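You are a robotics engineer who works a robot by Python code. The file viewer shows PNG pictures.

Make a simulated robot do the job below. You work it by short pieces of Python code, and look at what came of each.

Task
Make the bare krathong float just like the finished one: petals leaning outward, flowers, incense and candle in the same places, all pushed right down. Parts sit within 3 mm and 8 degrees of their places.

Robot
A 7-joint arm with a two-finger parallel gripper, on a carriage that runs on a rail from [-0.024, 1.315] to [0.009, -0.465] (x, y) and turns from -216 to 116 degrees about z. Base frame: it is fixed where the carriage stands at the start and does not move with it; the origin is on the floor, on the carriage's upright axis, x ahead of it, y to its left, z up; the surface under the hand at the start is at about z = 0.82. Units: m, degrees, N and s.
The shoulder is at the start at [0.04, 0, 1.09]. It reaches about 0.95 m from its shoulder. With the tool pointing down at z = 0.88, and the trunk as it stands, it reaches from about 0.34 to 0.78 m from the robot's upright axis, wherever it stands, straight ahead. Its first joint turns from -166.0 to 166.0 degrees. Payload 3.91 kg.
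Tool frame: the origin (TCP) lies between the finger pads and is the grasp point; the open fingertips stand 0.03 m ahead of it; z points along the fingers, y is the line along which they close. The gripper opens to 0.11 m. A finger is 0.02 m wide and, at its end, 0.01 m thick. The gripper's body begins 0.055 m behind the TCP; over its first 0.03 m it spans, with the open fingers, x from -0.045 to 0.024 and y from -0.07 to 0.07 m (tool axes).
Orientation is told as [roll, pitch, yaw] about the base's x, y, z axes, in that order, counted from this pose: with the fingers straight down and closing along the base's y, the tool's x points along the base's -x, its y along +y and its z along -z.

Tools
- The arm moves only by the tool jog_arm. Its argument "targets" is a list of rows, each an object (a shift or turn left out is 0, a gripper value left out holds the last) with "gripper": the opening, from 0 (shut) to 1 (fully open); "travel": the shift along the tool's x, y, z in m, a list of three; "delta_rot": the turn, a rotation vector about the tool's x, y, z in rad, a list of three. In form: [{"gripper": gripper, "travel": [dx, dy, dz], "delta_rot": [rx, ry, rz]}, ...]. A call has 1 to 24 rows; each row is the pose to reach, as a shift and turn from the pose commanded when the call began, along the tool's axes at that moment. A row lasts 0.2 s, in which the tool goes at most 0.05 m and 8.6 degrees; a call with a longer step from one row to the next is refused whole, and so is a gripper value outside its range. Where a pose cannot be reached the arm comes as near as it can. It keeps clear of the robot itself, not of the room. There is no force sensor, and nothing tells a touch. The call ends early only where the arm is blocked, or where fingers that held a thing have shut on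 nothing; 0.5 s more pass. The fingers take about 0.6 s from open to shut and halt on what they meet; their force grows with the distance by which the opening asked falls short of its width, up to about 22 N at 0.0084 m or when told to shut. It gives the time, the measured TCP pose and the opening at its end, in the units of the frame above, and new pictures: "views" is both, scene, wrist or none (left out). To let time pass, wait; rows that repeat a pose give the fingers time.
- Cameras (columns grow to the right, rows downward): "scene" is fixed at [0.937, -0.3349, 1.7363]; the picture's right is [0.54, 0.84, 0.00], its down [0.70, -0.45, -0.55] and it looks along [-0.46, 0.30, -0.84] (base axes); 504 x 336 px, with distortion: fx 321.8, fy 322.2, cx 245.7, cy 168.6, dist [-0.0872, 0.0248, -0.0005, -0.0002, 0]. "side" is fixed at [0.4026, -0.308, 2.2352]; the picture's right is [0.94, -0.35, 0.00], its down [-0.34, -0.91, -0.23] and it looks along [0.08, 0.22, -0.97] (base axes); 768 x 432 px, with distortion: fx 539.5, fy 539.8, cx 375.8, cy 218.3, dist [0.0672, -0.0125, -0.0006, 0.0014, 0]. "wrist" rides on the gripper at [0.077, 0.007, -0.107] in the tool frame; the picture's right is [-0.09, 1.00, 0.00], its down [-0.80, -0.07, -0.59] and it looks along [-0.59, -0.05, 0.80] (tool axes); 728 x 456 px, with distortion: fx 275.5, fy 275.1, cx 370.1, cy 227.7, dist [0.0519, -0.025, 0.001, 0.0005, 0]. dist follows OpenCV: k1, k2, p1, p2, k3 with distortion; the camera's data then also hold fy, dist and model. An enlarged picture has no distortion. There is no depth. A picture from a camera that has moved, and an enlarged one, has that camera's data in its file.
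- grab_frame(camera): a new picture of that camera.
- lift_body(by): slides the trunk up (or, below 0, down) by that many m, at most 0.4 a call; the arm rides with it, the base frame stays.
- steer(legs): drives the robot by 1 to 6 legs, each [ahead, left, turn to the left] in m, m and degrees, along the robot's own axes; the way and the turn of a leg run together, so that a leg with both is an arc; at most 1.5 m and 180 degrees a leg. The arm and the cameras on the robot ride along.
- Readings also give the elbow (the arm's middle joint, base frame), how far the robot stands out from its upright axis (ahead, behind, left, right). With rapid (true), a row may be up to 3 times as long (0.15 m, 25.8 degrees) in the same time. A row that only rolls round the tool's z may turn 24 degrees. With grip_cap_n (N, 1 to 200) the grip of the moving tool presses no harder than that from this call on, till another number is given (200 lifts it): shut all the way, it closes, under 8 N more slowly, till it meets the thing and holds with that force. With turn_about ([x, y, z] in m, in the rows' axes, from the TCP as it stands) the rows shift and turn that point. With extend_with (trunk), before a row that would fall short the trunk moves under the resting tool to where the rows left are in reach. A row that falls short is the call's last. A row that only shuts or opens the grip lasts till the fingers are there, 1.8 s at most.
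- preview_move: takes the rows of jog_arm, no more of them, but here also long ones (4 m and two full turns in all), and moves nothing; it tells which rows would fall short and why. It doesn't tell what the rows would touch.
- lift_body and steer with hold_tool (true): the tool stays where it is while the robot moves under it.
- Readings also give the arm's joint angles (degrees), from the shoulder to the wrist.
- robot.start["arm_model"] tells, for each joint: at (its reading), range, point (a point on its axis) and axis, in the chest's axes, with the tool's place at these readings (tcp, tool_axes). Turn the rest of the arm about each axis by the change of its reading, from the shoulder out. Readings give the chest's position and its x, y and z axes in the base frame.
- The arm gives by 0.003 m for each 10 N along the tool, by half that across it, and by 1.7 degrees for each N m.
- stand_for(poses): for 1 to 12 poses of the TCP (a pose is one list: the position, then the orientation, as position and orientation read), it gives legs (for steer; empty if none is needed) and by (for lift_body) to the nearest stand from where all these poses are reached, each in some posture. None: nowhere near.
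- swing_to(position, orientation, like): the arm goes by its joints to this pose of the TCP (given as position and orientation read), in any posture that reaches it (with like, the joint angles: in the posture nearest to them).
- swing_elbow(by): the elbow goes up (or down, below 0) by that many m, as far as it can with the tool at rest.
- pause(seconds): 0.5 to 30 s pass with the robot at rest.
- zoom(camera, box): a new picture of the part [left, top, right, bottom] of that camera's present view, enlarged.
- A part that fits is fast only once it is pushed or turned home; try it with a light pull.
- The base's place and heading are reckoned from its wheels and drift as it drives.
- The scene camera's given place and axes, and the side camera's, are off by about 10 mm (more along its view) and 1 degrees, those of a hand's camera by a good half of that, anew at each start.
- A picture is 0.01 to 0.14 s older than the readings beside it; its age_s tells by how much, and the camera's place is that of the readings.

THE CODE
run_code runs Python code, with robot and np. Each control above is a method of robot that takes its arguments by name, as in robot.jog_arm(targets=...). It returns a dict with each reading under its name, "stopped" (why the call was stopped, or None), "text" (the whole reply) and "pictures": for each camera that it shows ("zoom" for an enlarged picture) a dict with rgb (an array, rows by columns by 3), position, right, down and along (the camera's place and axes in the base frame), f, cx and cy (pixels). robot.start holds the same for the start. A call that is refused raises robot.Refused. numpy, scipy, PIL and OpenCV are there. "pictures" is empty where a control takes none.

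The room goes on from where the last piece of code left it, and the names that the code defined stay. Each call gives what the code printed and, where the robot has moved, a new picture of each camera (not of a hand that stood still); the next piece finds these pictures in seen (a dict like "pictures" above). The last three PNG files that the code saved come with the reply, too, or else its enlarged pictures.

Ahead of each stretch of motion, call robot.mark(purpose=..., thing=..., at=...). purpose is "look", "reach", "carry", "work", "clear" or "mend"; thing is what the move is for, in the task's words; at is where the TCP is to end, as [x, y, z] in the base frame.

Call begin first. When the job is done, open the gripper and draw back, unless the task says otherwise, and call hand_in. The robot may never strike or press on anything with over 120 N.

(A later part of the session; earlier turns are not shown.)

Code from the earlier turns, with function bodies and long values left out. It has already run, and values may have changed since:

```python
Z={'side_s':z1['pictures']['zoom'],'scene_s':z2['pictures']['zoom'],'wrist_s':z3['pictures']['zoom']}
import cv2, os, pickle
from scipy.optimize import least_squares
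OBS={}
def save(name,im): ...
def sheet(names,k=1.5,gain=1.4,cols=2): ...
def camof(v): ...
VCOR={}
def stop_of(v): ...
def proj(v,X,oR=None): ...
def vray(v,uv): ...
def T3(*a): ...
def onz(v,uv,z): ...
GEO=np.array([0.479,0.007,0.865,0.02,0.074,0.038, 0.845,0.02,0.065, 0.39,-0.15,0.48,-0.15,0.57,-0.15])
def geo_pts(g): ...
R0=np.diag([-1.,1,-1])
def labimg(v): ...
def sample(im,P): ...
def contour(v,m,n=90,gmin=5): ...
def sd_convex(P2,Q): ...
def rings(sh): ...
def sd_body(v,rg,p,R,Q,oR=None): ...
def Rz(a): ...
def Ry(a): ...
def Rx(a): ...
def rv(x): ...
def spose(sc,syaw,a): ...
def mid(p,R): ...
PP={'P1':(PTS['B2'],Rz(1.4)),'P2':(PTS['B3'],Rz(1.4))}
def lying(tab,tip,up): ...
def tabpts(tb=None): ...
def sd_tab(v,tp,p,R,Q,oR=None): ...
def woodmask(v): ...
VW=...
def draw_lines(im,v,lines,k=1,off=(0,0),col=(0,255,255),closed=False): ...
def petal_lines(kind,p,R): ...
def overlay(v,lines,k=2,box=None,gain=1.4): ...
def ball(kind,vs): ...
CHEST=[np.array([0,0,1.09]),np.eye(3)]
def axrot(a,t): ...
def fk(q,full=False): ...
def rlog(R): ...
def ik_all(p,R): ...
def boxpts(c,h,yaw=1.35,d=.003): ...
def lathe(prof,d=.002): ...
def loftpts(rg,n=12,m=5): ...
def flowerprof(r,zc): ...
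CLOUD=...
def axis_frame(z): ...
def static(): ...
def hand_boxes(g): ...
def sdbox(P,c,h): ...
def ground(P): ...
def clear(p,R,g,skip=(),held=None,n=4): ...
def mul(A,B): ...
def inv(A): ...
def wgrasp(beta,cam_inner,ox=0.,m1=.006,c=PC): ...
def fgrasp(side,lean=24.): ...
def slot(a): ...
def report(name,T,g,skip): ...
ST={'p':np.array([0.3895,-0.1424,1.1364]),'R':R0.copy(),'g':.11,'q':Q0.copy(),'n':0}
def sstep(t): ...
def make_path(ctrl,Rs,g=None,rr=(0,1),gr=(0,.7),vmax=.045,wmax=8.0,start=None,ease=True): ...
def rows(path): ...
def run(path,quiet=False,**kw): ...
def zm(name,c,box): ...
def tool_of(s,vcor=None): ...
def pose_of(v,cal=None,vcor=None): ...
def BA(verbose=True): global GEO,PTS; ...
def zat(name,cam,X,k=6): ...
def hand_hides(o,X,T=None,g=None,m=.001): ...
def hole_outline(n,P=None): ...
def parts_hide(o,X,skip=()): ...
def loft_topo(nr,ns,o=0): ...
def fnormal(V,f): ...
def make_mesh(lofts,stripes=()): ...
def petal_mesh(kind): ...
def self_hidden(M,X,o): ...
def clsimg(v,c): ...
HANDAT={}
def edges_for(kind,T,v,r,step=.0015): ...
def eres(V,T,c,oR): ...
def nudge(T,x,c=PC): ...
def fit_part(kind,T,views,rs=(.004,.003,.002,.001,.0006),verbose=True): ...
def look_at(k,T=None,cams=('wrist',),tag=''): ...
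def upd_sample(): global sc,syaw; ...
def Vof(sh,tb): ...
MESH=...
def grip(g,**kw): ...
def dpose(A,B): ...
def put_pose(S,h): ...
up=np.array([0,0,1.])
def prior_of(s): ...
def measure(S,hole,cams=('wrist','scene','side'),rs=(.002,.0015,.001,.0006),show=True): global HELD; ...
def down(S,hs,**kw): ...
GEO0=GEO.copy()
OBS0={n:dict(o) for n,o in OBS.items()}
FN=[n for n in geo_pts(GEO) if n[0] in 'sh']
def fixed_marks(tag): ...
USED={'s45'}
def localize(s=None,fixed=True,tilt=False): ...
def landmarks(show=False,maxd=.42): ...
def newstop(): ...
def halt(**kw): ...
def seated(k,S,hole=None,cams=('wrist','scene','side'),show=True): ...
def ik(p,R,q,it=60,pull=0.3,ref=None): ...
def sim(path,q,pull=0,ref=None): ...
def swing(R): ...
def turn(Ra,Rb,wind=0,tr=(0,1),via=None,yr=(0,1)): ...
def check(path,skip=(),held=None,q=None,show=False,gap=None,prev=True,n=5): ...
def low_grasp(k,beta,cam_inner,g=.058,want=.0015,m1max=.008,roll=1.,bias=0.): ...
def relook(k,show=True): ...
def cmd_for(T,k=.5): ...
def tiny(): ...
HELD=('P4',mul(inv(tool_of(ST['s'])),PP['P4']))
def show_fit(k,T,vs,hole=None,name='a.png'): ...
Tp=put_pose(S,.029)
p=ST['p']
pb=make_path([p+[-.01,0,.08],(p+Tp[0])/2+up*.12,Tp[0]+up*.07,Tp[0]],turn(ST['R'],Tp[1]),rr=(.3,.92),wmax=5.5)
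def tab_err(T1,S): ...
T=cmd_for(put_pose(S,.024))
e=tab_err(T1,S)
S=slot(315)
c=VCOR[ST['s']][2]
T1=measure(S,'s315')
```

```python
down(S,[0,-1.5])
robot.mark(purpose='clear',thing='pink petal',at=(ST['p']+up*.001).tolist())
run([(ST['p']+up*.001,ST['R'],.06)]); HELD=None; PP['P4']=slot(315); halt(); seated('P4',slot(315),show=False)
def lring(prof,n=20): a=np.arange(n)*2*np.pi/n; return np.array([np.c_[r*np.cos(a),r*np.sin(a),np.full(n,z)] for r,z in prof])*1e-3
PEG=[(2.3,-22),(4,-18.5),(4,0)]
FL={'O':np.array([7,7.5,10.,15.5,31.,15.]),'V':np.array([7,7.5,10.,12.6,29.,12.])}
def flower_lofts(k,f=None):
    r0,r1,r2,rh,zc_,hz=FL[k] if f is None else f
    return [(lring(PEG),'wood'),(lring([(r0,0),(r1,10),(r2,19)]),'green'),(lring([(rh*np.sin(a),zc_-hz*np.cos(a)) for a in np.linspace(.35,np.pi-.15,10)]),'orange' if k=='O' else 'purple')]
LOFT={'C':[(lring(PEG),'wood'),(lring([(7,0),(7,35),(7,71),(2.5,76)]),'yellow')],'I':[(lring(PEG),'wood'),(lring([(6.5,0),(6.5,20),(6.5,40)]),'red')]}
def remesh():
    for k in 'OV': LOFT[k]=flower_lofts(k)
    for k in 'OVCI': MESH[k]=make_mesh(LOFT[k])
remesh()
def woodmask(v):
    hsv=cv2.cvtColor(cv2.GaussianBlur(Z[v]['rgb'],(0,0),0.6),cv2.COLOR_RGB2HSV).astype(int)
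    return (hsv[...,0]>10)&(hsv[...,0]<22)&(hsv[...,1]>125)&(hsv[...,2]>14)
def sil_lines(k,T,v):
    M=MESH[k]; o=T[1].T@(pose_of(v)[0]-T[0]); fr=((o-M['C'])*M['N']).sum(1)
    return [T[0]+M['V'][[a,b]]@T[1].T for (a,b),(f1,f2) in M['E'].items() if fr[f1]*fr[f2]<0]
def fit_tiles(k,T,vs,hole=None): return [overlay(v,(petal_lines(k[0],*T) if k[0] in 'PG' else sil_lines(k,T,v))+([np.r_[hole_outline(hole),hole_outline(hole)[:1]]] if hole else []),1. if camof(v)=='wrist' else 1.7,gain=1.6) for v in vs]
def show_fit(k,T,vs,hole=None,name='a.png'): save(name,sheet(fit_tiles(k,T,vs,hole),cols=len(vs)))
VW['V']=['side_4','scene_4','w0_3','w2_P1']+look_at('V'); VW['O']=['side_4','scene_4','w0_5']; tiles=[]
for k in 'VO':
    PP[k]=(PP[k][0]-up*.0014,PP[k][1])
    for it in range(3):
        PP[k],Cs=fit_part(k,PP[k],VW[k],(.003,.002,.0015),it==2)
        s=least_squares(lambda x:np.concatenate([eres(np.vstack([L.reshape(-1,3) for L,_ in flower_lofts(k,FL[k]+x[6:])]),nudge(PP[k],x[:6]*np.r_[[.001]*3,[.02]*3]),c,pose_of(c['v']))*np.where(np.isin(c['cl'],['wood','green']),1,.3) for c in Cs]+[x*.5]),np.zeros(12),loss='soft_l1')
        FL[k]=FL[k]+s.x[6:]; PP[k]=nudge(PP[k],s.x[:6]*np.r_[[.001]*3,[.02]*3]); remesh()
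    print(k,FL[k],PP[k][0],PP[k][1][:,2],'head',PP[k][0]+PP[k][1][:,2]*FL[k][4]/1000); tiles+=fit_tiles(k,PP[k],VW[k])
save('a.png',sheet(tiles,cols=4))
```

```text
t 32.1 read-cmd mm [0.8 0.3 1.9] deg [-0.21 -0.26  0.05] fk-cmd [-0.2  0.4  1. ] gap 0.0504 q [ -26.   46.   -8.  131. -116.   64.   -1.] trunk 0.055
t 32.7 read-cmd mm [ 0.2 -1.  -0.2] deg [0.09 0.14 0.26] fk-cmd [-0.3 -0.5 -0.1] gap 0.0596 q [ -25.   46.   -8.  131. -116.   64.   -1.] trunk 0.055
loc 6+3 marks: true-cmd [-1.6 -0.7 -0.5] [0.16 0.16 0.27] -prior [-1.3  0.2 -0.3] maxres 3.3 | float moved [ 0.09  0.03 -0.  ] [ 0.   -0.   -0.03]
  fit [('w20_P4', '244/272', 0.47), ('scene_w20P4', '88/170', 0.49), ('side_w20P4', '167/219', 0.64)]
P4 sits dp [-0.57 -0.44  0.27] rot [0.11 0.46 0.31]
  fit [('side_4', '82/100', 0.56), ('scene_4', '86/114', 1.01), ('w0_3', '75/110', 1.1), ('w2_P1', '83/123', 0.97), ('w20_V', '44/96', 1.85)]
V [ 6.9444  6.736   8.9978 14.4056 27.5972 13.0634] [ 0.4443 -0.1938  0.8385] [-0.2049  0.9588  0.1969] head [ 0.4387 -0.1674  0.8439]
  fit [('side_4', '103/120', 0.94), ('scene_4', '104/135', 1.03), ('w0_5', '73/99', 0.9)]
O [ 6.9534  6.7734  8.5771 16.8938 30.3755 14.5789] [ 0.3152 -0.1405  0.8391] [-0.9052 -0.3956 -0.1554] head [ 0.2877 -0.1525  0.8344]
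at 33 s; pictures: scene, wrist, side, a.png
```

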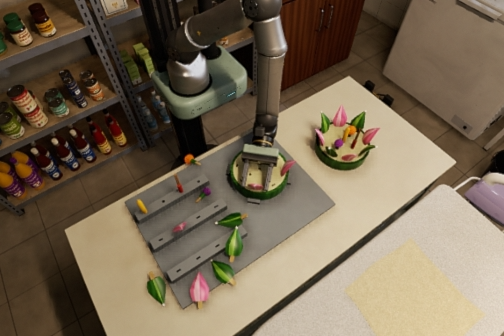

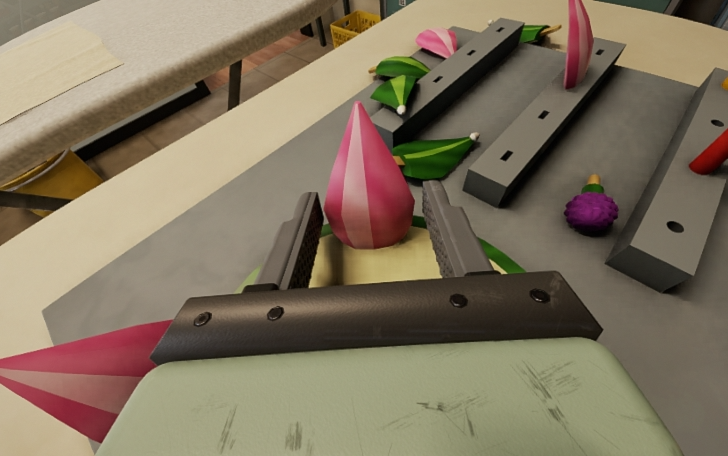

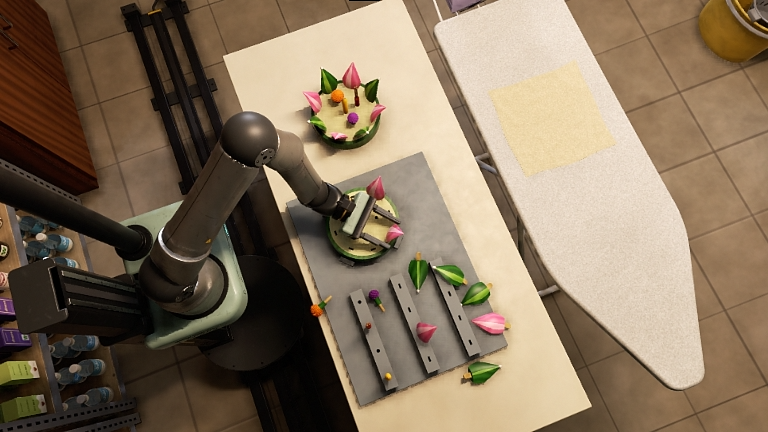

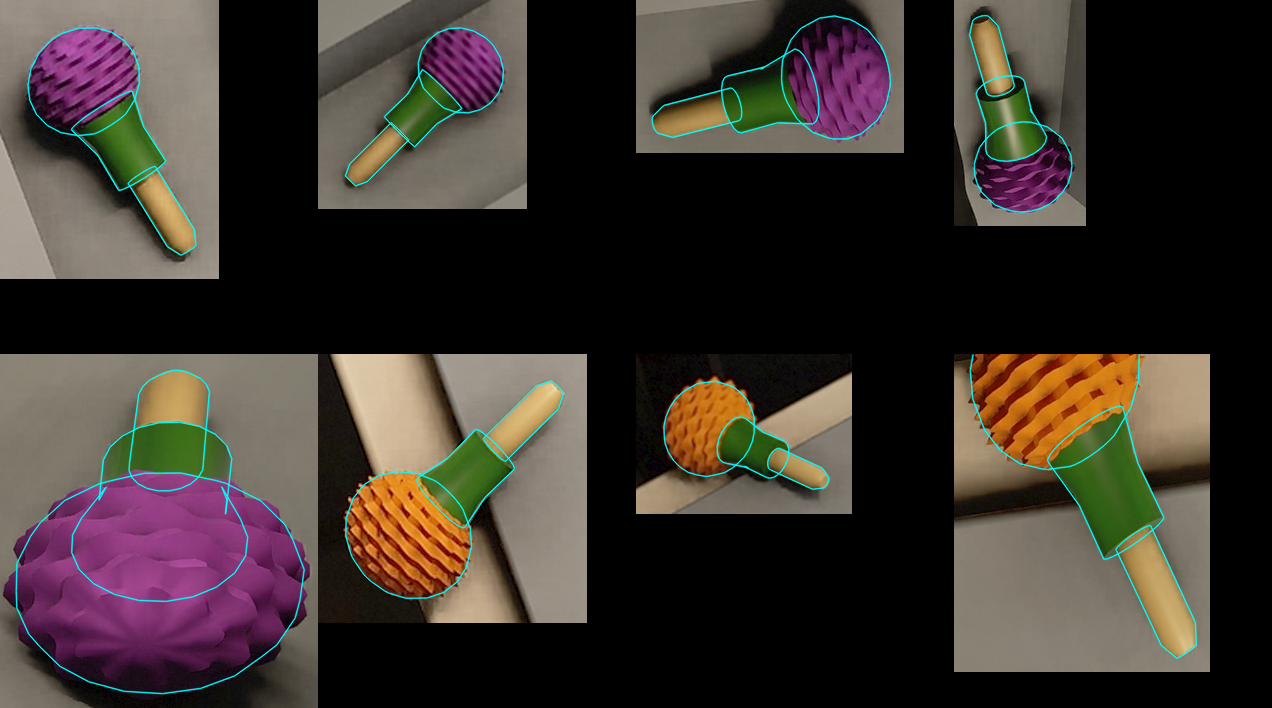

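```python
def recal():
    global OBS,GEO
    keep=OBS; d=GEO[:4]-GEO0[:4]
    OBS={n:{v:uv for v,uv in o.items() if n not in FN or v in OBS0.get(n,{})} for n,o in keep.items()}
    GEO=GEO.copy(); GEO[:4]=GEO0[:4]; BA(); OBS=keep; GEO0[:]=GEO; GEO=GEO.copy(); GEO[:4]+=d; PTS.update(geo_pts(GEO))
recal(); localize()
def on_tool_x(v,uv,x):
    o,d=vray(v,uv); A=tool_of(stop_of(v)); o=A[1].T@(o-A[0]); d=d@A[1]; return o+d*(x-o[0])/d[0]
print([(on_tool_x('w2_P1',uv,.01)*1000).round(1) for uv in [(408,108),(465,125),(472,183),(497,186),(512,262),(543,375),(268,203),(238,208),(225,290)]])
for k in 'VO': PP[k],_=fit_part(k,PP[k],VW[k],(.002,.0015),False)
def head(k): return PP[k][0]+PP[k][1][:,2]*FL[k][4]/1000
CLOUD['V']=lathe(flowerprof(.0132,.0276)); CLOUD['O']=lathe(flowerprof(.016,.0304)); STAT=static()
def ball_grasp(c,az,tilt,roll,ox,m1):
    # az: direction in which the fingers point (and the camera stands out)
    R=Rz(az)@Rx(roll)@Ry(-tilt)@Rz(180)@R0; return (c-R@np.array([ox,0,.03-m1]),R)
print(head('V'),head('O'))
for tilt in (15,25,35):
    for roll in (0,-8):
        T=ball_grasp(head('V')+[.005,0,0],-88.9,tilt,roll,-.002,.006); print(tilt,roll,T[1][:,2],clear(*T,.034,n=4))
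```

```text
cost 24.3 398 wrist [ 0.0001 -0.0036 -0.0091 -0.0059 -0.0046  0.0148] sd [0.0003 0.0002 0.0003 0.0006 0.0007 0.0009]
GEO [ 0.4749  0.0135  0.8716  0.0183  0.075   0.038   0.8575  0.018   0.064   0.3985 -0.1729  0.5084 -0.171   0.6184 -0.169 ]
sd [0.0002 0.0002 0.0003 0.001  0.0001 0.0001 0.0002 0.001  0.0001 0.0002 0.0002 0.0002 0.0002 0.0002 0.0002]
big {}
w20 [-0.68 -1.26 -0.26] [0.11 0.14 0.23]
w3 [ 0.33 -0.17 -2.48] [-0.12 -0.06 -0.03]
w4 [-0.19 -0.57 -1.49] [-0.24 -0.07 -0.2 ]
w5 [-1.08 -0.91 -0.2 ] [ 0.08 -0.01 -0.05]
loc 6+3 marks: true-cmd [-0.7 -1.3 -0.3] [0.11 0.14 0.24] -prior [-0.4 -0.3 -0. ] maxres 1.1 | float moved [ 0.01 -0.01 -0.  ] [ 0.   -0.   -0.02]
[array([10. ,  8. , 29.6]), array([10. , 18.1, 21. ]), array([10. , 17.3,  1.7]), array([10. , 21.2,  0.2]), array([ 10. ,  20.8, -19.6]), array([ 10. ,  21.4, -41.8]), array([ 10. , -16.7,   1.1]), array([ 10. , -21.6,   0.4]), array([ 10. , -21. , -20.6])]
[ 0.4389 -0.1676  0.8447] [ 0.2877 -0.1524  0.8352]
15 0 [ 0.005  -0.2588 -0.9659] [(-1.2, 'tip+', 'V'), (2.5, 'tip+', 'rackA'), (6.0, 'tip+', 'ground'), (6.0, 'tip-', 'ground')]
15 -8 [-0.1294 -0.2614 -0.9565] [(-1.1, 'tip+', 'V'), (1.8, 'tip+', 'rackA'), (2.3, 'tip-', 'ground'), (8.5, 'tip+', 'ground')]
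25 0 [ 0.0081 -0.4225 -0.9063] [(-1.2, 'tip+', 'V'), (0.9, 'fing+', 'rackA'), (5.1, 'tip+', 'ground'), (5.1, 'tip-', 'ground')]
25 -8 [-0.118  -0.425  -0.8975] [(-1.1, 'tip+', 'V'), (1.4, 'tip-', 'ground'), (1.8, 'tip+', 'rackA'), (7.5, 'tip+', 'ground')]
35 0 [ 0.011  -0.5735 -0.8192] [(-1.7, 'fing+', 'rackA'), (-1.2, 'tip+', 'V'), (4.4, 'tip+', 'ground'), (4.4, 'tip-', 'ground')]
35 -8 [-0.103  -0.5757 -0.8112] [(-1.1, 'tip+', 'V'), (0.7, 'tip-', 'ground'), (1.8, 'tip+', 'rackA'), (6.8, 'tip+', 'ground')]
at 33 s; pictures: 338_zoom.png, 339_zoom.png
```

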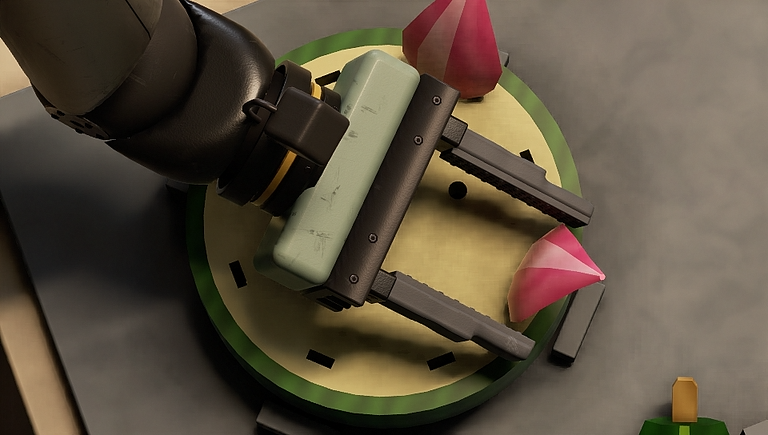

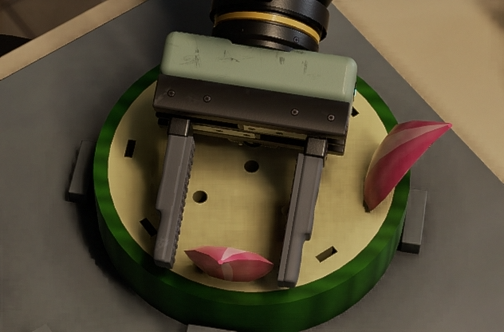

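```python
ZT,ZM=.8195,.8314
def hand_boxes(g):
    h=g/2; B={}
    for s,n in ((1,'+'),(-1,'-')):
        B['tip'+n]=([0,s*(h+.005),.015],[.01,.005,.015]); B['fing'+n]=([0,s*(h+.00725),-.027],[.01,.00725,.028]); B['car'+n]=([0,s*(h+.006),-.064],[.016,.01,.009])
    B['rail']=([0,0,-.066],[.024,.06,.009]); B['body']=([0,0,-.088],[.027,.06,.016]); B['box']=([-.035,0,-.1],[.011,.015,.019]); B['cam']=([.087,.003,-.122],[.024,.018,.022]); B['brk']=([.05,.003,-.125],[.03,.012,.012])
    return {k:(np.array(c),np.array(hh)) for k,(c,hh) in B.items()}
Tg=ball_grasp(head('V')+[.0045,0,0],-88.9,28,0,-.002,.007); pre=Tg[0]+up*.032; print(clear(*Tg,.034))
p=ST['p']; pa=make_path([p+[-.015,.015,.04],p+[-.075,0,.07],pre+[-.005,.03,.06],pre],turn(ST['R'],Tg[1]),g=.034,rr=(.1,.85),gr=(.35,.85),vmax=.03,wmax=6); check(pa)
robot.mark(purpose='reach',thing='purple flower',at=Tg[0].tolist())
run(pa); halt(); relook('V')
```

```text
[(-0.7, 'tip+', 'V'), (2.0, 'tip+', 'rackA'), (3.3, 'tip+', 'ground'), (3.3, 'tip-', 'ground')]
15 rows; end q [  3.  32.  -7. 126. -55.  30. -50.] elbow [ 0.27 -0.02  1.39] max dq [4. 5. 1. 3. 8. 5. 7.] min|q6| 30
    [(3.7, 'tip-', 'P4', 0), (9.5, 'tip+', 'rackA', 14), (12.6, 'tip+', 'V', 14), (18.1, 'rail', 'P1', 0), (21.7, 'tip-', 'float', 0)]
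    every row is in reach
t 36.1 read-cmd mm [ 0.6 -0.4 -0.4] deg [-0.    0.09  0.15] fk-cmd [-0.2 -0.9 -1.4] gap 0.0338 q [  3.  32.  -7. 126. -55.  30. -50.] trunk 0.055
loc 5+14 marks: true-cmd [-0.2 -0.7 -0.6] [0.03 0.04 0.14] -prior [-0.2  0.3  0.5] maxres 1.1 | float moved [-0.07 -0.18 -0.  ] [0.   0.   0.18]
  fit [('side_4', '83/99', 0.52), ('scene_4', '80/106', 1.01), ('w0_3', '75/114', 1.04), ('w2_P1', '73/121', 0.99), ('w20_V', '50/98', 1.09), ('w21_V', '73/94', 0.76)]
V moved dp [ 0.01  0.01 -0.01] rot [-0.02  0.18  0.73]
at 36 s; pictures: scene, wrist, side, a.png
```

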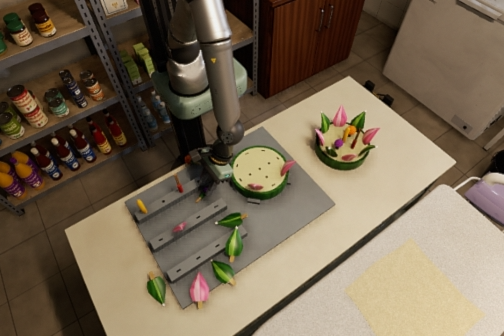

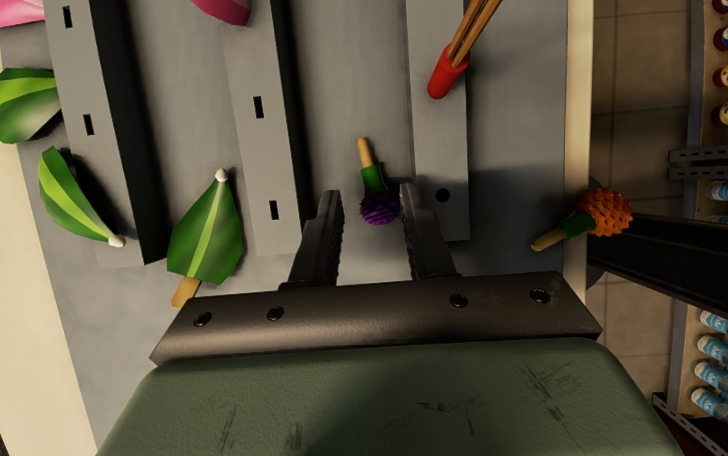

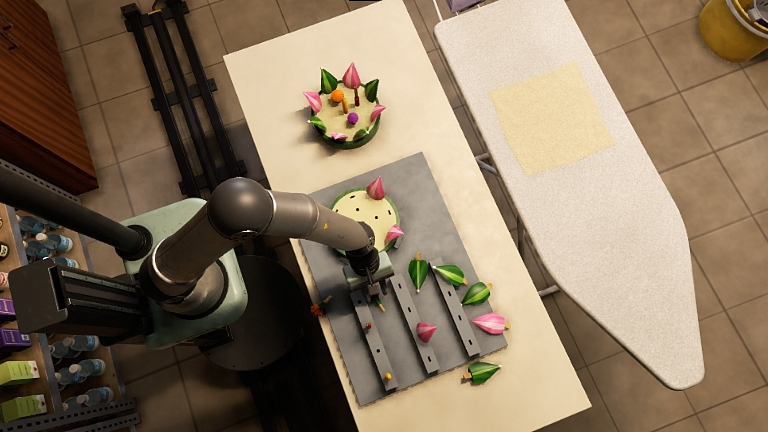

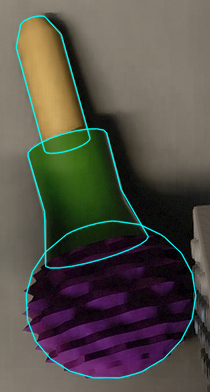

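```python
for k in ('G1','O','G2'): VW[k]+=look_at(k)
Tg=ball_grasp(head('V')+[.0045,0,0],-88.9,28,0,-.002,.007); T=cmd_for(Tg)
run(make_path([T[0]],[T[1]],vmax=.01)); halt(); vs=look_at('V'); T1,_=fit_part('V',PP['V'],vs); print(dpose(T1,PP['V'])); PP['V']=T1
hc=mul(inv(tool_of(ST['s'])),(head('V'),np.eye(3)))[0]; print('head in tool',hc)
if abs(hc[0])<.006 and hc[2]<.026:
    grip(0.); halt(); A=tool_of(ST['s']); H=mul(inv(A),PP['V']); HELD=('V',(H[0]-[0,hc[1]*.6,0],H[1])); T1=measure(None,None,rs=(.004,.003,.002,.001,.001))
    print('head in tool',HELD[1][0]+HELD[1][1][:,2]*.0276,HELD[1][1][:,2])
```

```text
t 37.5 read-cmd mm [-0.7  0.1  1.9] deg [0.02 0.02 0.37] fk-cmd [ 0.8 -0.9  0.7] gap 0.0338 q [  1.  36.  -9. 125. -59.  26. -44.] trunk 0.055
loc 3+14 marks: true-cmd [ 0.5 -1.1  0.8] [0.   0.04 0.27] -prior [-0.  -0.  -0.1] maxres 0.5 | float moved [-0.02  0.03 -0.  ] [0.   0.   0.02]
  fit [('w22_V', '72/96', 0.58)]
dp [-0.39 -0.11 -0.64] rot [ 3.01 -0.19  8.69]
head in tool [-0.0028  0.0034  0.0235]
t 38.1 read-cmd mm [-0.7  0.3  2. ] deg [ 0.02  0.02 -0.03] fk-cmd [ 1.1 -0.9  0.8] gap 0.024 q [  1.  36.  -9. 125. -59.  26. -44.] trunk 0.055
loc 3+14 marks: true-cmd [ 0.7 -1.   0.9] [ 0.06 -0.03 -0.07] -prior [ 0.2 -0.2  0.1] maxres 0.6 | float moved [-0.01  0.01 -0.  ] [-0.    0.   -0.04]
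  fit [('w23_V', '70/83', 0.78), ('scene_w23V', '53/80', 1.05), ('side_w23V', '33/34', 0.48)]
in-hand change dp [ 0.7   2.18 -1.28] rot [ 7.81 -2.14  6.63]
head in tool [-0.0018 -0.0003  0.0247] [-0.7718 -0.0064 -0.6358]
at 38 s; pictures: scene, wrist, side, a.png
```

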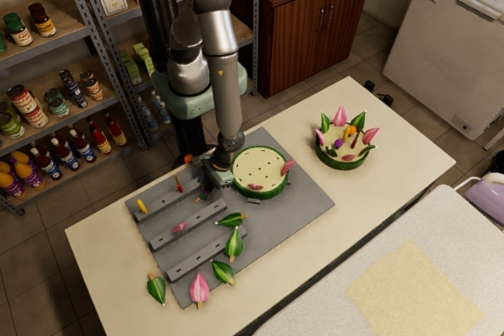

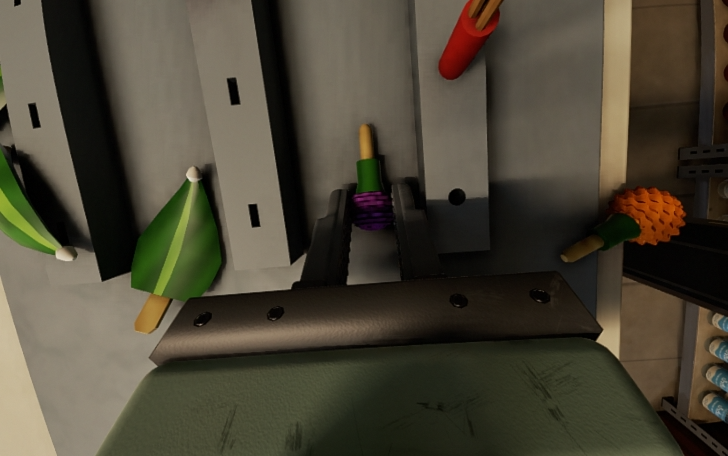

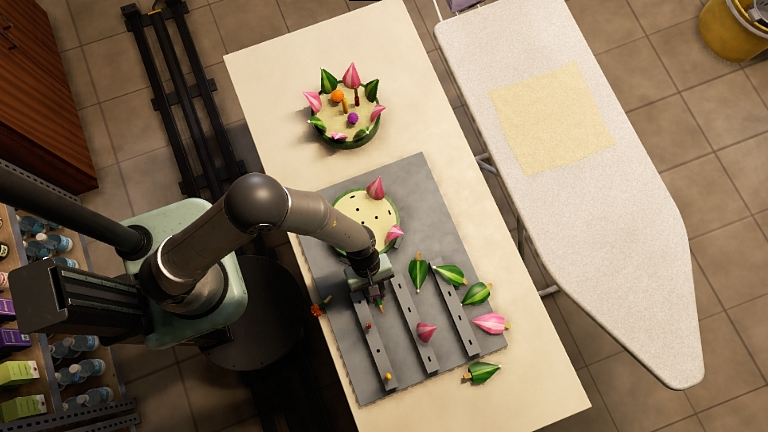

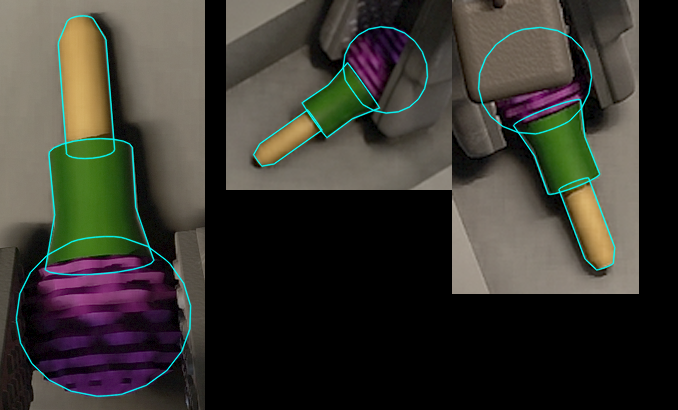

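```python
def hole_pose(h,yaz):
    # yaz: azimuth of the tool's y axis when the part stands upright
    y=HELD[1][1].T[:,1]; return (PTS[h].copy(),Rz(yaz-np.degrees(np.arctan2(y[1],y[0]))))
YAZ=180.; S=hole_pose('hS',YAZ); Tp=put_pose(S,.029); p=ST['p']; print(Tp[1][:,2],clear(*put_pose(S,0),.034,['V']))
pb=make_path([p+[.004,0,.09],(p+Tp[0])/2+[.02,0,.13],Tp[0]+up*.06,Tp[0]],turn(ST['R'],Tp[1]),rr=(.12,.9),wmax=5.5,vmax=.035); check(pb,['V'],HELD,gap=.024)
robot.mark(purpose='carry',thing='purple flower',at=put_pose(S,0)[0].tolist())
run(pb); halt(); T1=measure(hole_pose('hS',YAZ),'hS',rs=(.004,.003,.002,.001,.001))
```

```text
[ 0.0041  0.7718 -0.6358] [(12.8, 'fing-', 'P4'), (14.9, 'tip+', 'float'), (34.0, 'cam', 'rackB'), (52.3, 'cam', 'I')]
19 rows; end q [  54.   45.   38.  111.   26.   54. -131.] elbow [ 0.23 -0.22  1.34] max dq [ 7.  5.  6.  2.  9.  3. 11.] min|q6| 26
    [(7.1, 'HELD', 'float', 18), (7.8, 'tip+', 'rackA', 0), (10.8, 'HELD', 'ground', 0), (15.6, 'tip+', 'ground', 0), (17.0, 'HELD', 'rackA', 0)]
    every row is in reach
t 42.4 read-cmd mm [ 0.2 -0.3  1. ] deg [ 0.18 -0.01  0.24] fk-cmd [-0.2 -1.   0.4] gap 0.024 q [  55.   45.   38.  111.   26.   54. -131.] trunk 0.055
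loc 3+15 marks: true-cmd [-0.3 -0.8  0.9] [ 0.06 -0.08  0.16] -prior [-0.1  0.1  0.2] maxres 0.6 | float moved [-0.01 -0.01 -0.  ] [0. 0. 0.]
  fit [('w24_V', '54/83', 0.49), ('scene_w24V', '28/38', 1.13), ('side_w24V', '18/26', 1.36)]
in-hand change dp [-0.29  0.13  0.1 ] rot [ -0.08   0.4  -10.67]
to place dp [-0.89  0.65 30.05] rot [ -0.17   0.36 -10.52] tab end [-1.03  0.6   8.05]
at 42 s; pictures: scene, wrist, side, a.png
```

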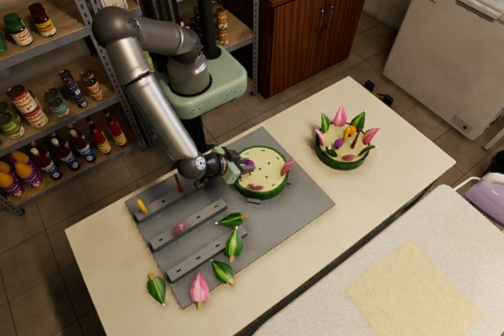

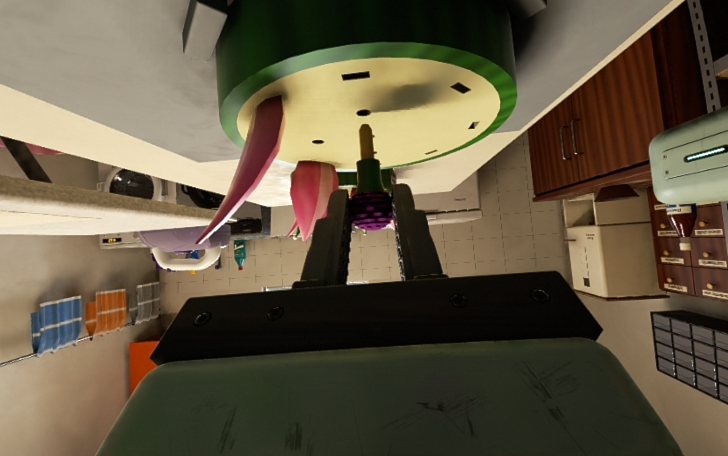

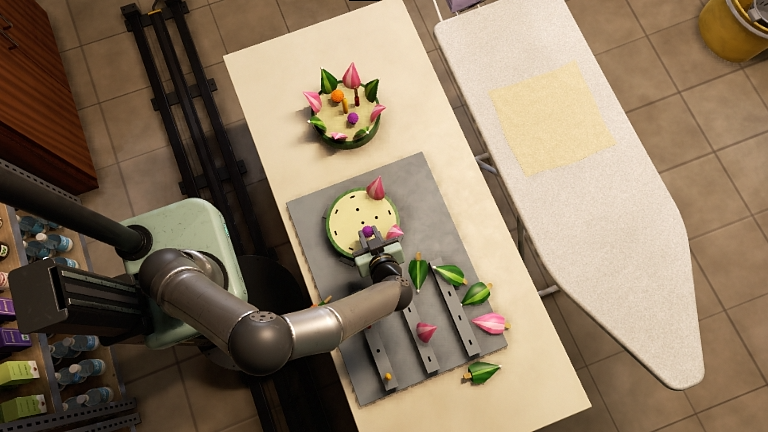

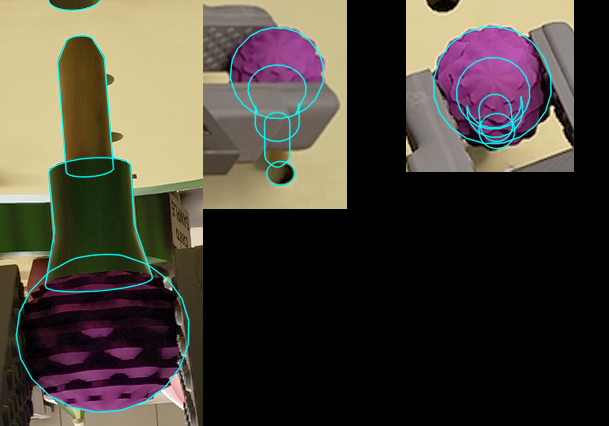

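```python
def seat(Sf,hole,name,first=(26,23,20,16),press=-2.5):
    S=Sf(); robot.mark(purpose='work',thing=name+', pushed right down',at=put_pose(S,0)[0].tolist()); H=HELD
    down(S,first); USED.add(hole); halt(); S=Sf(); T1=measure(S,hole); e=tab_err(T1,S)
    if e[2]>first[-1]-22+2.5 or np.hypot(*e[:2])>2.2: print('NOT IN'); return False
    down(S,[12,7,2.5,-.5,press]); halt(); S=Sf(); T1=measure(S,hole); return abs(mul(inv(S),T1)[0][2])<.0012
print(seat(lambda:hole_pose('hS',YAZ),'hS','purple flower'))
```

```text
t 43.5 read-cmd mm [0.3 1.  1.5] deg [-0.06  0.16  0.28] fk-cmd [0.7 0.2 0.9] gap 0.024 q [  54.   47.   37.  111.   25.   53. -131.] trunk 0.055
loc 2+15 marks: true-cmd [0.3 0.2 1.3] [-0.04  0.12  0.27] -prior [-0.1 -0.1  0.3] maxres 0.8 | float moved [-0.  0. -0.] [-0. -0.  0.]
  fit [('w25_V', '31/82', 0.55), ('scene_w25V', '25/36', 1.84), ('side_w25V', '21/27', 1.14)]
in-hand change dp [ 0.23 -0.   -0.04] rot [-0.18 -0.44 -1.11]
to place dp [ 0.7  -0.38 16.73] rot [-0.01 -0.39 -0.92] tab end [ 0.85 -0.38 -5.27]
t 44.7 read-cmd mm [-0.4  1.1  3.2] deg [ 0.16 -0.11  0.22] fk-cmd [1.1 0.2 2.1] gap 0.024 q [  53.   49.   36.  110.   24.   52. -132.] trunk 0.055
loc 1+15 marks: true-cmd [0.4 0.2 2.9] [ 0.1  -0.09  0.09] -prior [0.1 0.2 0.5] maxres 1.3 | float moved [-0.   -0.01 -0.  ] [ 0. -0. -0.]
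  fit [('w26_V', '10/85', 0.63), ('scene_w26V', '20/36', 1.21), ('side_w26V', '19/29', 1.38)]
in-hand change dp [ 2.6  -0.51  0.3 ] rot [-1.22 -5.88 -2.04]
to place dp [ 2.81 -0.88  0.08] rot [-1.33 -6.   -0.97] tab end [  5.11  -1.41 -21.79]
True
at 45 s; pictures: scene, wrist, side, a.png
```

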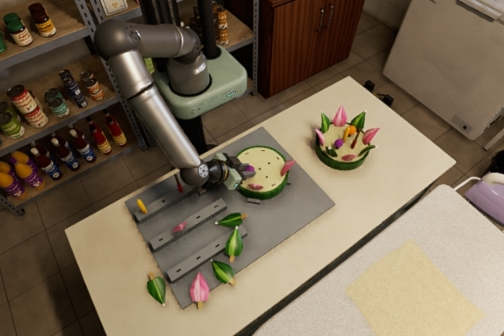

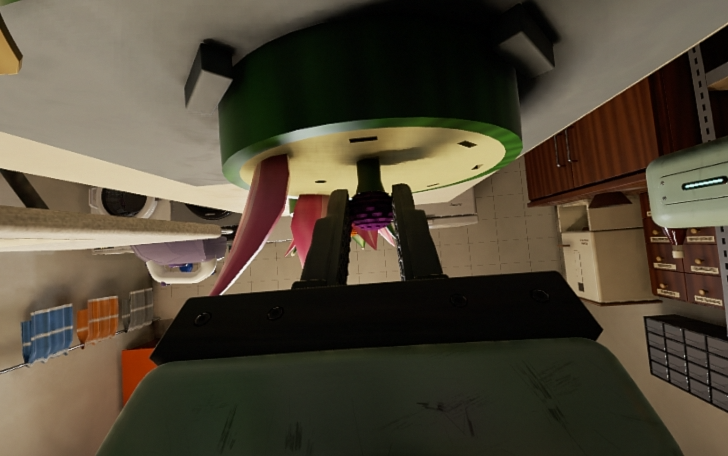

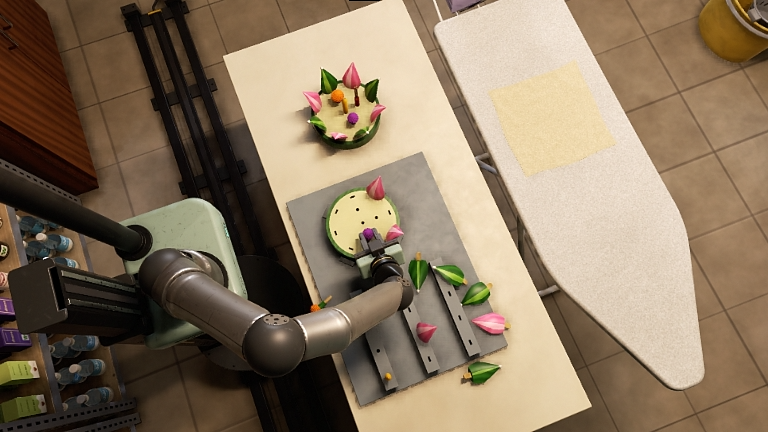

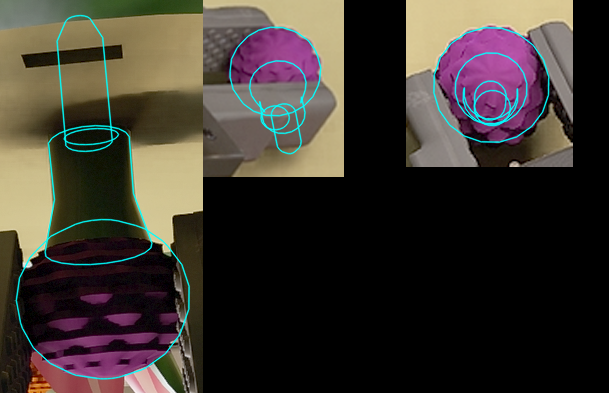

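```python
import inspect
def edges_for(kind,T,v,r,step=.0015):
    M=MESH[kind]; oR=pose_of(v); o=T[1].T@(oR[0]-T[0]); fr=((o-M['C'])*M['N']).sum(1)/np.linalg.norm(o-M['C'],axis=1); S=[]
    for (a,b),(f1,f2) in M['E'].items():
        sil=fr[f1]*fr[f2]<0; st=(a,b) in M['stripes'] and min(fr[f1],fr[f2])>.12
        if not(sil or st): continue
        L=np.linalg.norm(M['V'][a]-M['V'][b]); n=max(1,int(L/step))
        if L<.0007: continue
        for t in (np.arange(n)+.5)/n: S.append((a,b,t,f1 if fr[f1]>fr[f2] else f2,sil))
    a,b,t,f,sil=[np.array(x) for x in zip(*S)]; X=M['V'][a]*(1-t[:,None])+M['V'][b]*t[:,None]; W=lambda Y:T[0]+Y@T[1].T
    uv=proj(v,W(X),oR); e=M['V'][b]-M['V'][a]; e/=np.linalg.norm(e,axis=1)[:,None]; tg=proj(v,W(X+e*1e-4),oR)-uv; ln=np.linalg.norm(tg,axis=1); tg/=ln[:,None]+1e-12; nn=np.c_[tg[:,1],-tg[:,0]]
    nn*=np.sign(((uv-proj(v,W(M['C'][f]),oR))*nn).sum(1)+1e-12)[:,None]
    H,Wd=Z[v]['rgb'].shape[:2]; ppm=Z[v]['f']/np.linalg.norm(o)
    ok=(uv[:,0]>4)&(uv[:,1]>4)&(uv[:,0]<Wd-5)&(uv[:,1]<H-5)&~self_hidden(M,X,o)&(ln>.25*ppm*1e-4)
    ok&=~((np.linalg.norm(W(X)[:,:2]-GEO[:2],axis=1)<.095)&(W(X)[:,2]<GEO[2]-.001))
    if kind=='G': ok&=X[:,2]<.064
    if v in HANDAT and ok.any(): ok[ok]&=~hand_hides(oR[0],W(X[ok]),*HANDAT[v])
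    if not ok.any(): return None
    a,b,t,f,sil,uv,nn=[x[ok] for x in (a,b,t,f,sil,uv,nn)]; rp=max(2.5,r*ppm); ts=np.arange(-rp-3,rp+3.01,.25); P=uv[:,None]+ts[None,:,None]*nn[:,None]
    I=np.sqrt(sample(labimg(v),P)+4)*16; g=np.zeros(I.shape[:2]); g[:,3:-3]=np.linalg.norm(I[:,6:]-I[:,:-6],axis=2); m=np.zeros_like(g); cl=np.array(M['cls'])[f]
    for c in set(cl): m[cl==c]=sample(clsimg(v,c),P[cl==c])
    w0=.3 if camof(v)=='wrist' else 0.
    mi=np.roll(m,10,1); mo=np.roll(m,-10,1); cw=w0+(1-w0)*np.where(sil[:,None],mi*(1-.9*mo),mi*mo); sc_=np.minimum(g,45)*cw; sc_[:,:12]=0; sc_[:,-12:]=0
    sc_*=(g>=np.roll(g,1,1))&(g>=np.roll(g,-1,1)); sc_=np.minimum(sc_,25)*np.exp(-.5*(ts/rp/1.2)**2)+sc_*.1; k=sc_.argmax(1); ok=sc_.max(1)>6
    return dict(v=v,a=a[ok],b=b[ok],t=t[ok],n=nn[ok],q=(uv+ts[k][:,None]*nn)[ok],sig=max(.5,ppm*.00012)*np.where(np.isin(cl[ok],['orange','purple']),2.5,1),tot=len(ok),cl=cl[ok])
def release(name,g,S):
    global HELD
    k=HELD[0]; p=ST['p']+up*max(0,VCOR[ST['s']][2]-.0005); robot.mark(purpose='clear',thing=name,at=p.tolist())
    run([(p,ST['R'],g)]); HELD=None; PP[k]=S; halt(); return seated(k,S)
release('purple flower',.034,hole_pose('hS',YAZ))
def jturn(qb,Rb,qa=None,Ra=None):
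    qa=ST['q'] if qa is None else qa; Ra=ST['R'] if Ra is None else Ra; ea=rlog(Ra@fk(qa)[1].T); eb=rlog(Rb@fk(qb)[1].T)
    return [rv(ea*(1-t)+eb*t)@fk(qa+(qb-qa)*t)[1] for t in np.linspace(0,1,41)[1:]]
PP['O'],_=fit_part('O',PP['O'],VW['O'],(.002,.001)); print(head('O'),PP['O'][1][:,2]); azO=np.degrees(np.arctan2(-PP['O'][1][1,2],-PP['O'][1][0,2]))
for tilt in (55,70,80):
    Tg=ball_grasp(head('O'),azO,tilt,0,-.002,.007); report('tilt %d'%tilt,Tg,.046,['O'])
print('chest corners',[onz('side_0',uv,.93) for uv in [(160,348),(243,318),(215,200)]],T3(('scene_0',(245,68)),('side_0',(213,203))))
```

```text
t 45.5 read-cmd mm [-1.2  0.8 -0.2] deg [ 0.16 -0.11  0.22] fk-cmd [ 0.5  0.9 -1.3] gap 0.0341 q [  53.   50.   37.  110.   24.   52. -132.] trunk 0.055
loc 0+15 marks: true-cmd [-0.1  0.7 -1.1] [ 0.1  -0.16  0.07] -prior [0. 0. 0.] maxres 0.6 | float moved [ 0.  0. -0.] [-0.  0. -0.]
  fit [('w27_V', '53/69', 0.55), ('scene_w27V', '37/38', 0.35), ('side_w27V', '43/55', 0.62)]
V sits dp [ 1.51 -0.11  0.07] rot [-0.3  -3.11  4.76]
  fit [('side_4', '112/120', 0.62), ('scene_4', '125/138', 0.63), ('w0_5', '83/96', 0.85), ('w21_O', '87/140', 1.0)]
[ 0.2877 -0.1525  0.8354] [-0.9067 -0.3973 -0.1415]
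tilt 55 [ 0.2715 -0.1596  0.8502] tilt 55 [(5.3, 'tip+', 'ground'), (9.4, 'tip-', 'ground'), (21.9, 'fing+', 'ground')]
tilt 70 [ 0.2685 -0.1609  0.8451] tilt 70 [(6.0, 'tip+', 'ground'), (6.0, 'tip-', 'ground'), (20.6, 'fing+', 'ground')]
      [ 79.  57.   1. 144.  87.  66. -23.]
      [ 88.  58.   9. 144.  84.  58. -22.]
      [128.  76.  42. 144.  51.  18.   4.]
      [ 78.  57.   0. 144. -93. -67. 157.]
tilt 80 [ 0.2673 -0.1614  0.8413] tilt 80 [(6.8, 'tip+', 'ground'), (6.8, 'tip-', 'ground'), (11.8, 'fing+', 'ground')]
      [ 82.  64.   2. 140.  81.  74. -24.]
      [ 91.  65.   9. 140.  78.  66. -22.]
      [ 81.  64.   1. 140. -99. -75. 156.]
chest corners [array([-0.0721, -0.1153,  0.93  ]), array([ 0.127 , -0.1179,  0.93  ]), array([0.1469, 0.185 , 0.93  ])] (array([0.1541, 0.1641, 0.9911]), [np.float64(0.007455509140293266), np.float64(0.007455509140293453)])
at 46 s; pictures: scene, wrist, side, a.png
```

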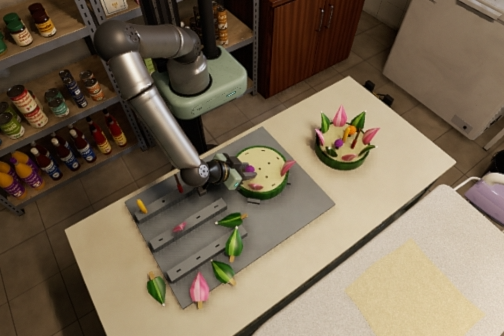

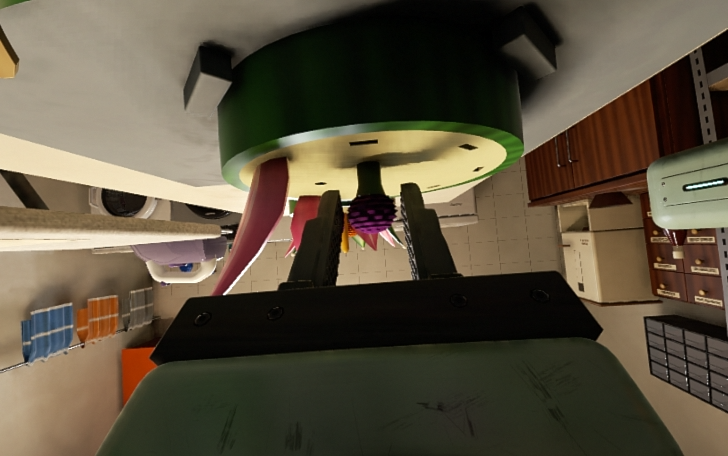

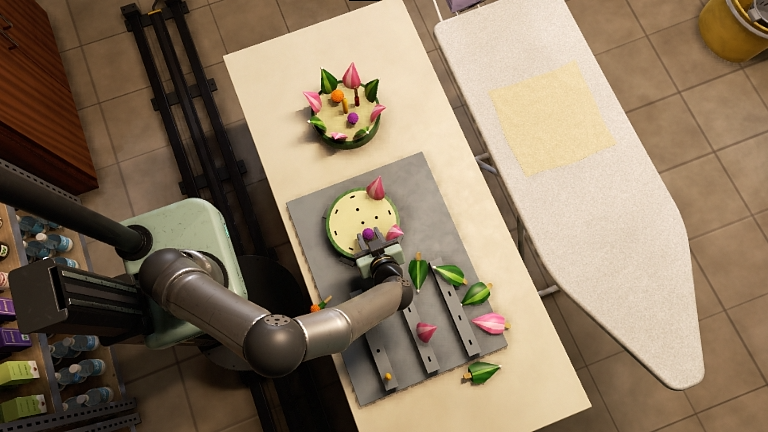

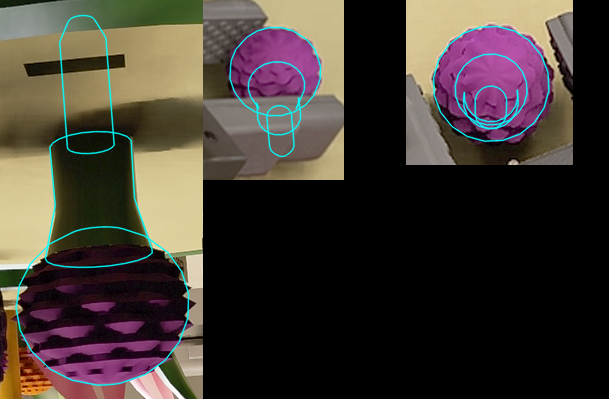

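```python
print([clear(ST['p']+up*h,ST['R'],.034,n=2) for h in (.01,.03,.05)])
def lift(by,**kw):
    t0=ST['r']['trunk travel left (down, up)'][1]; r=robot.lift_body(by=by,**kw); d=t0-r['trunk travel left (down, up)'][1]
    CHEST[0]=CHEST[0]+up*d; ST.update(q=np.array(r['joint angles']),r=r)
    if not kw.get('hold_tool'): ST['p']=ST['p']+up*d
    print('lift',d,r['stopped'],r['chest position'],'read-cmd',np.array(r['position'])-ST['p'],'fk-cmd',fk(ST['q'])[0]-ST['p'])
robot.mark(purpose='clear',thing='purple flower',at=(ST['p']+up*.05).tolist()); lift(.05); halt(); seated('V',(PTS['hS'],np.eye(3)))
Tg=ball_grasp(head('O'),azO,68,0,-.002,.008); pre=Tg[0]-Tg[1][:,2]*.02+up*.025; qs=ik_all(pre,Tg[1]); print([q.round(0) for q in qs]); qb=min(qs,key=lambda q:np.abs(q-ST['q']).sum()); p=ST['p']
pa=make_path([p+[-.01,-.02,.06],p+[-.14,-.03,.08],pre+[-.01,-.015,.07],pre],jturn(qb,Tg[1]),g=.048,rr=(.05,.85),wmax=7.5,vmax=.035); q=check(pa,prev=False)
```

```text
[[(3.8, 'tip-', 'V'), (17.3, 'fing-', 'P4')], [(10.8, 'tip-', 'V'), (28.0, 'fing-', 'P4')], [(27.4, 'tip-', 'V'), (41.3, 'tip-', 'P4')]]
lift 0.05 None [-0.0004, -0.0002, 1.1399] read-cmd [ 0.0007  0.0001 -0.001 ] fk-cmd [ 0.0002  0.0013 -0.0009]
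loc 5+13 marks: true-cmd [ 0.1  0.4 -1.3] [ 0.11 -0.15  0.1 ] -prior [-0.  -0.4 -0.5] maxres 1.2 | float moved [0.   0.01 0.  ] [-0.    0.    0.01]
  fit [('w28_V', '61/84', 0.83), ('scene_w28V', '30/38', 0.59), ('side_w28V', '31/42', 0.91)]
V sits dp [ 0.59 -0.56 -0.03] rot [-1.3  -0.04 -9.32]
[array([ 82.,  59.,   1., 143.,  85.,  63., -23.]), array([ 91.,  60.,   9., 143.,  82.,  55., -22.]), array([149.,  97.,  53., 143., -56.,  22., 104.]), array([ 82.,  59.,   0., 143., -95., -64., 157.])]
IK short 26 0.0024 [ 77.  40.   6. 147.  75.  64. -32.]
IK short 27 0.0068 [ 78.  41.   5. 147.  77.  64. -28.]
IK short 28 0.0098 [ 79.  43.   3. 147.  79.  64. -24.]
IK short 29 0.0106 [ 80.  45.   2. 147.  80.  64. -21.]
IK short 30 0.0083 [ 81.  47.   1. 147.  82.  64. -18.]
34 rows; end q [ 82.  59.   1. 143.  85.  63. -23.] elbow [ 0.09 -0.34  1.3 ] max dq [1. 6. 1. 2. 3. 2. 4.] min|q6| 52
    [(19.8, 'tip+', 'O', 33), (34.2, 'cam', 'I', 4), (37.5, 'tip-', 'V', 0), (37.9, 'tip+', 'ground', 33), (47.8, 'tip-', 'P4', 0)]
at 47 s; pictures: scene, wrist, side, a.png
```

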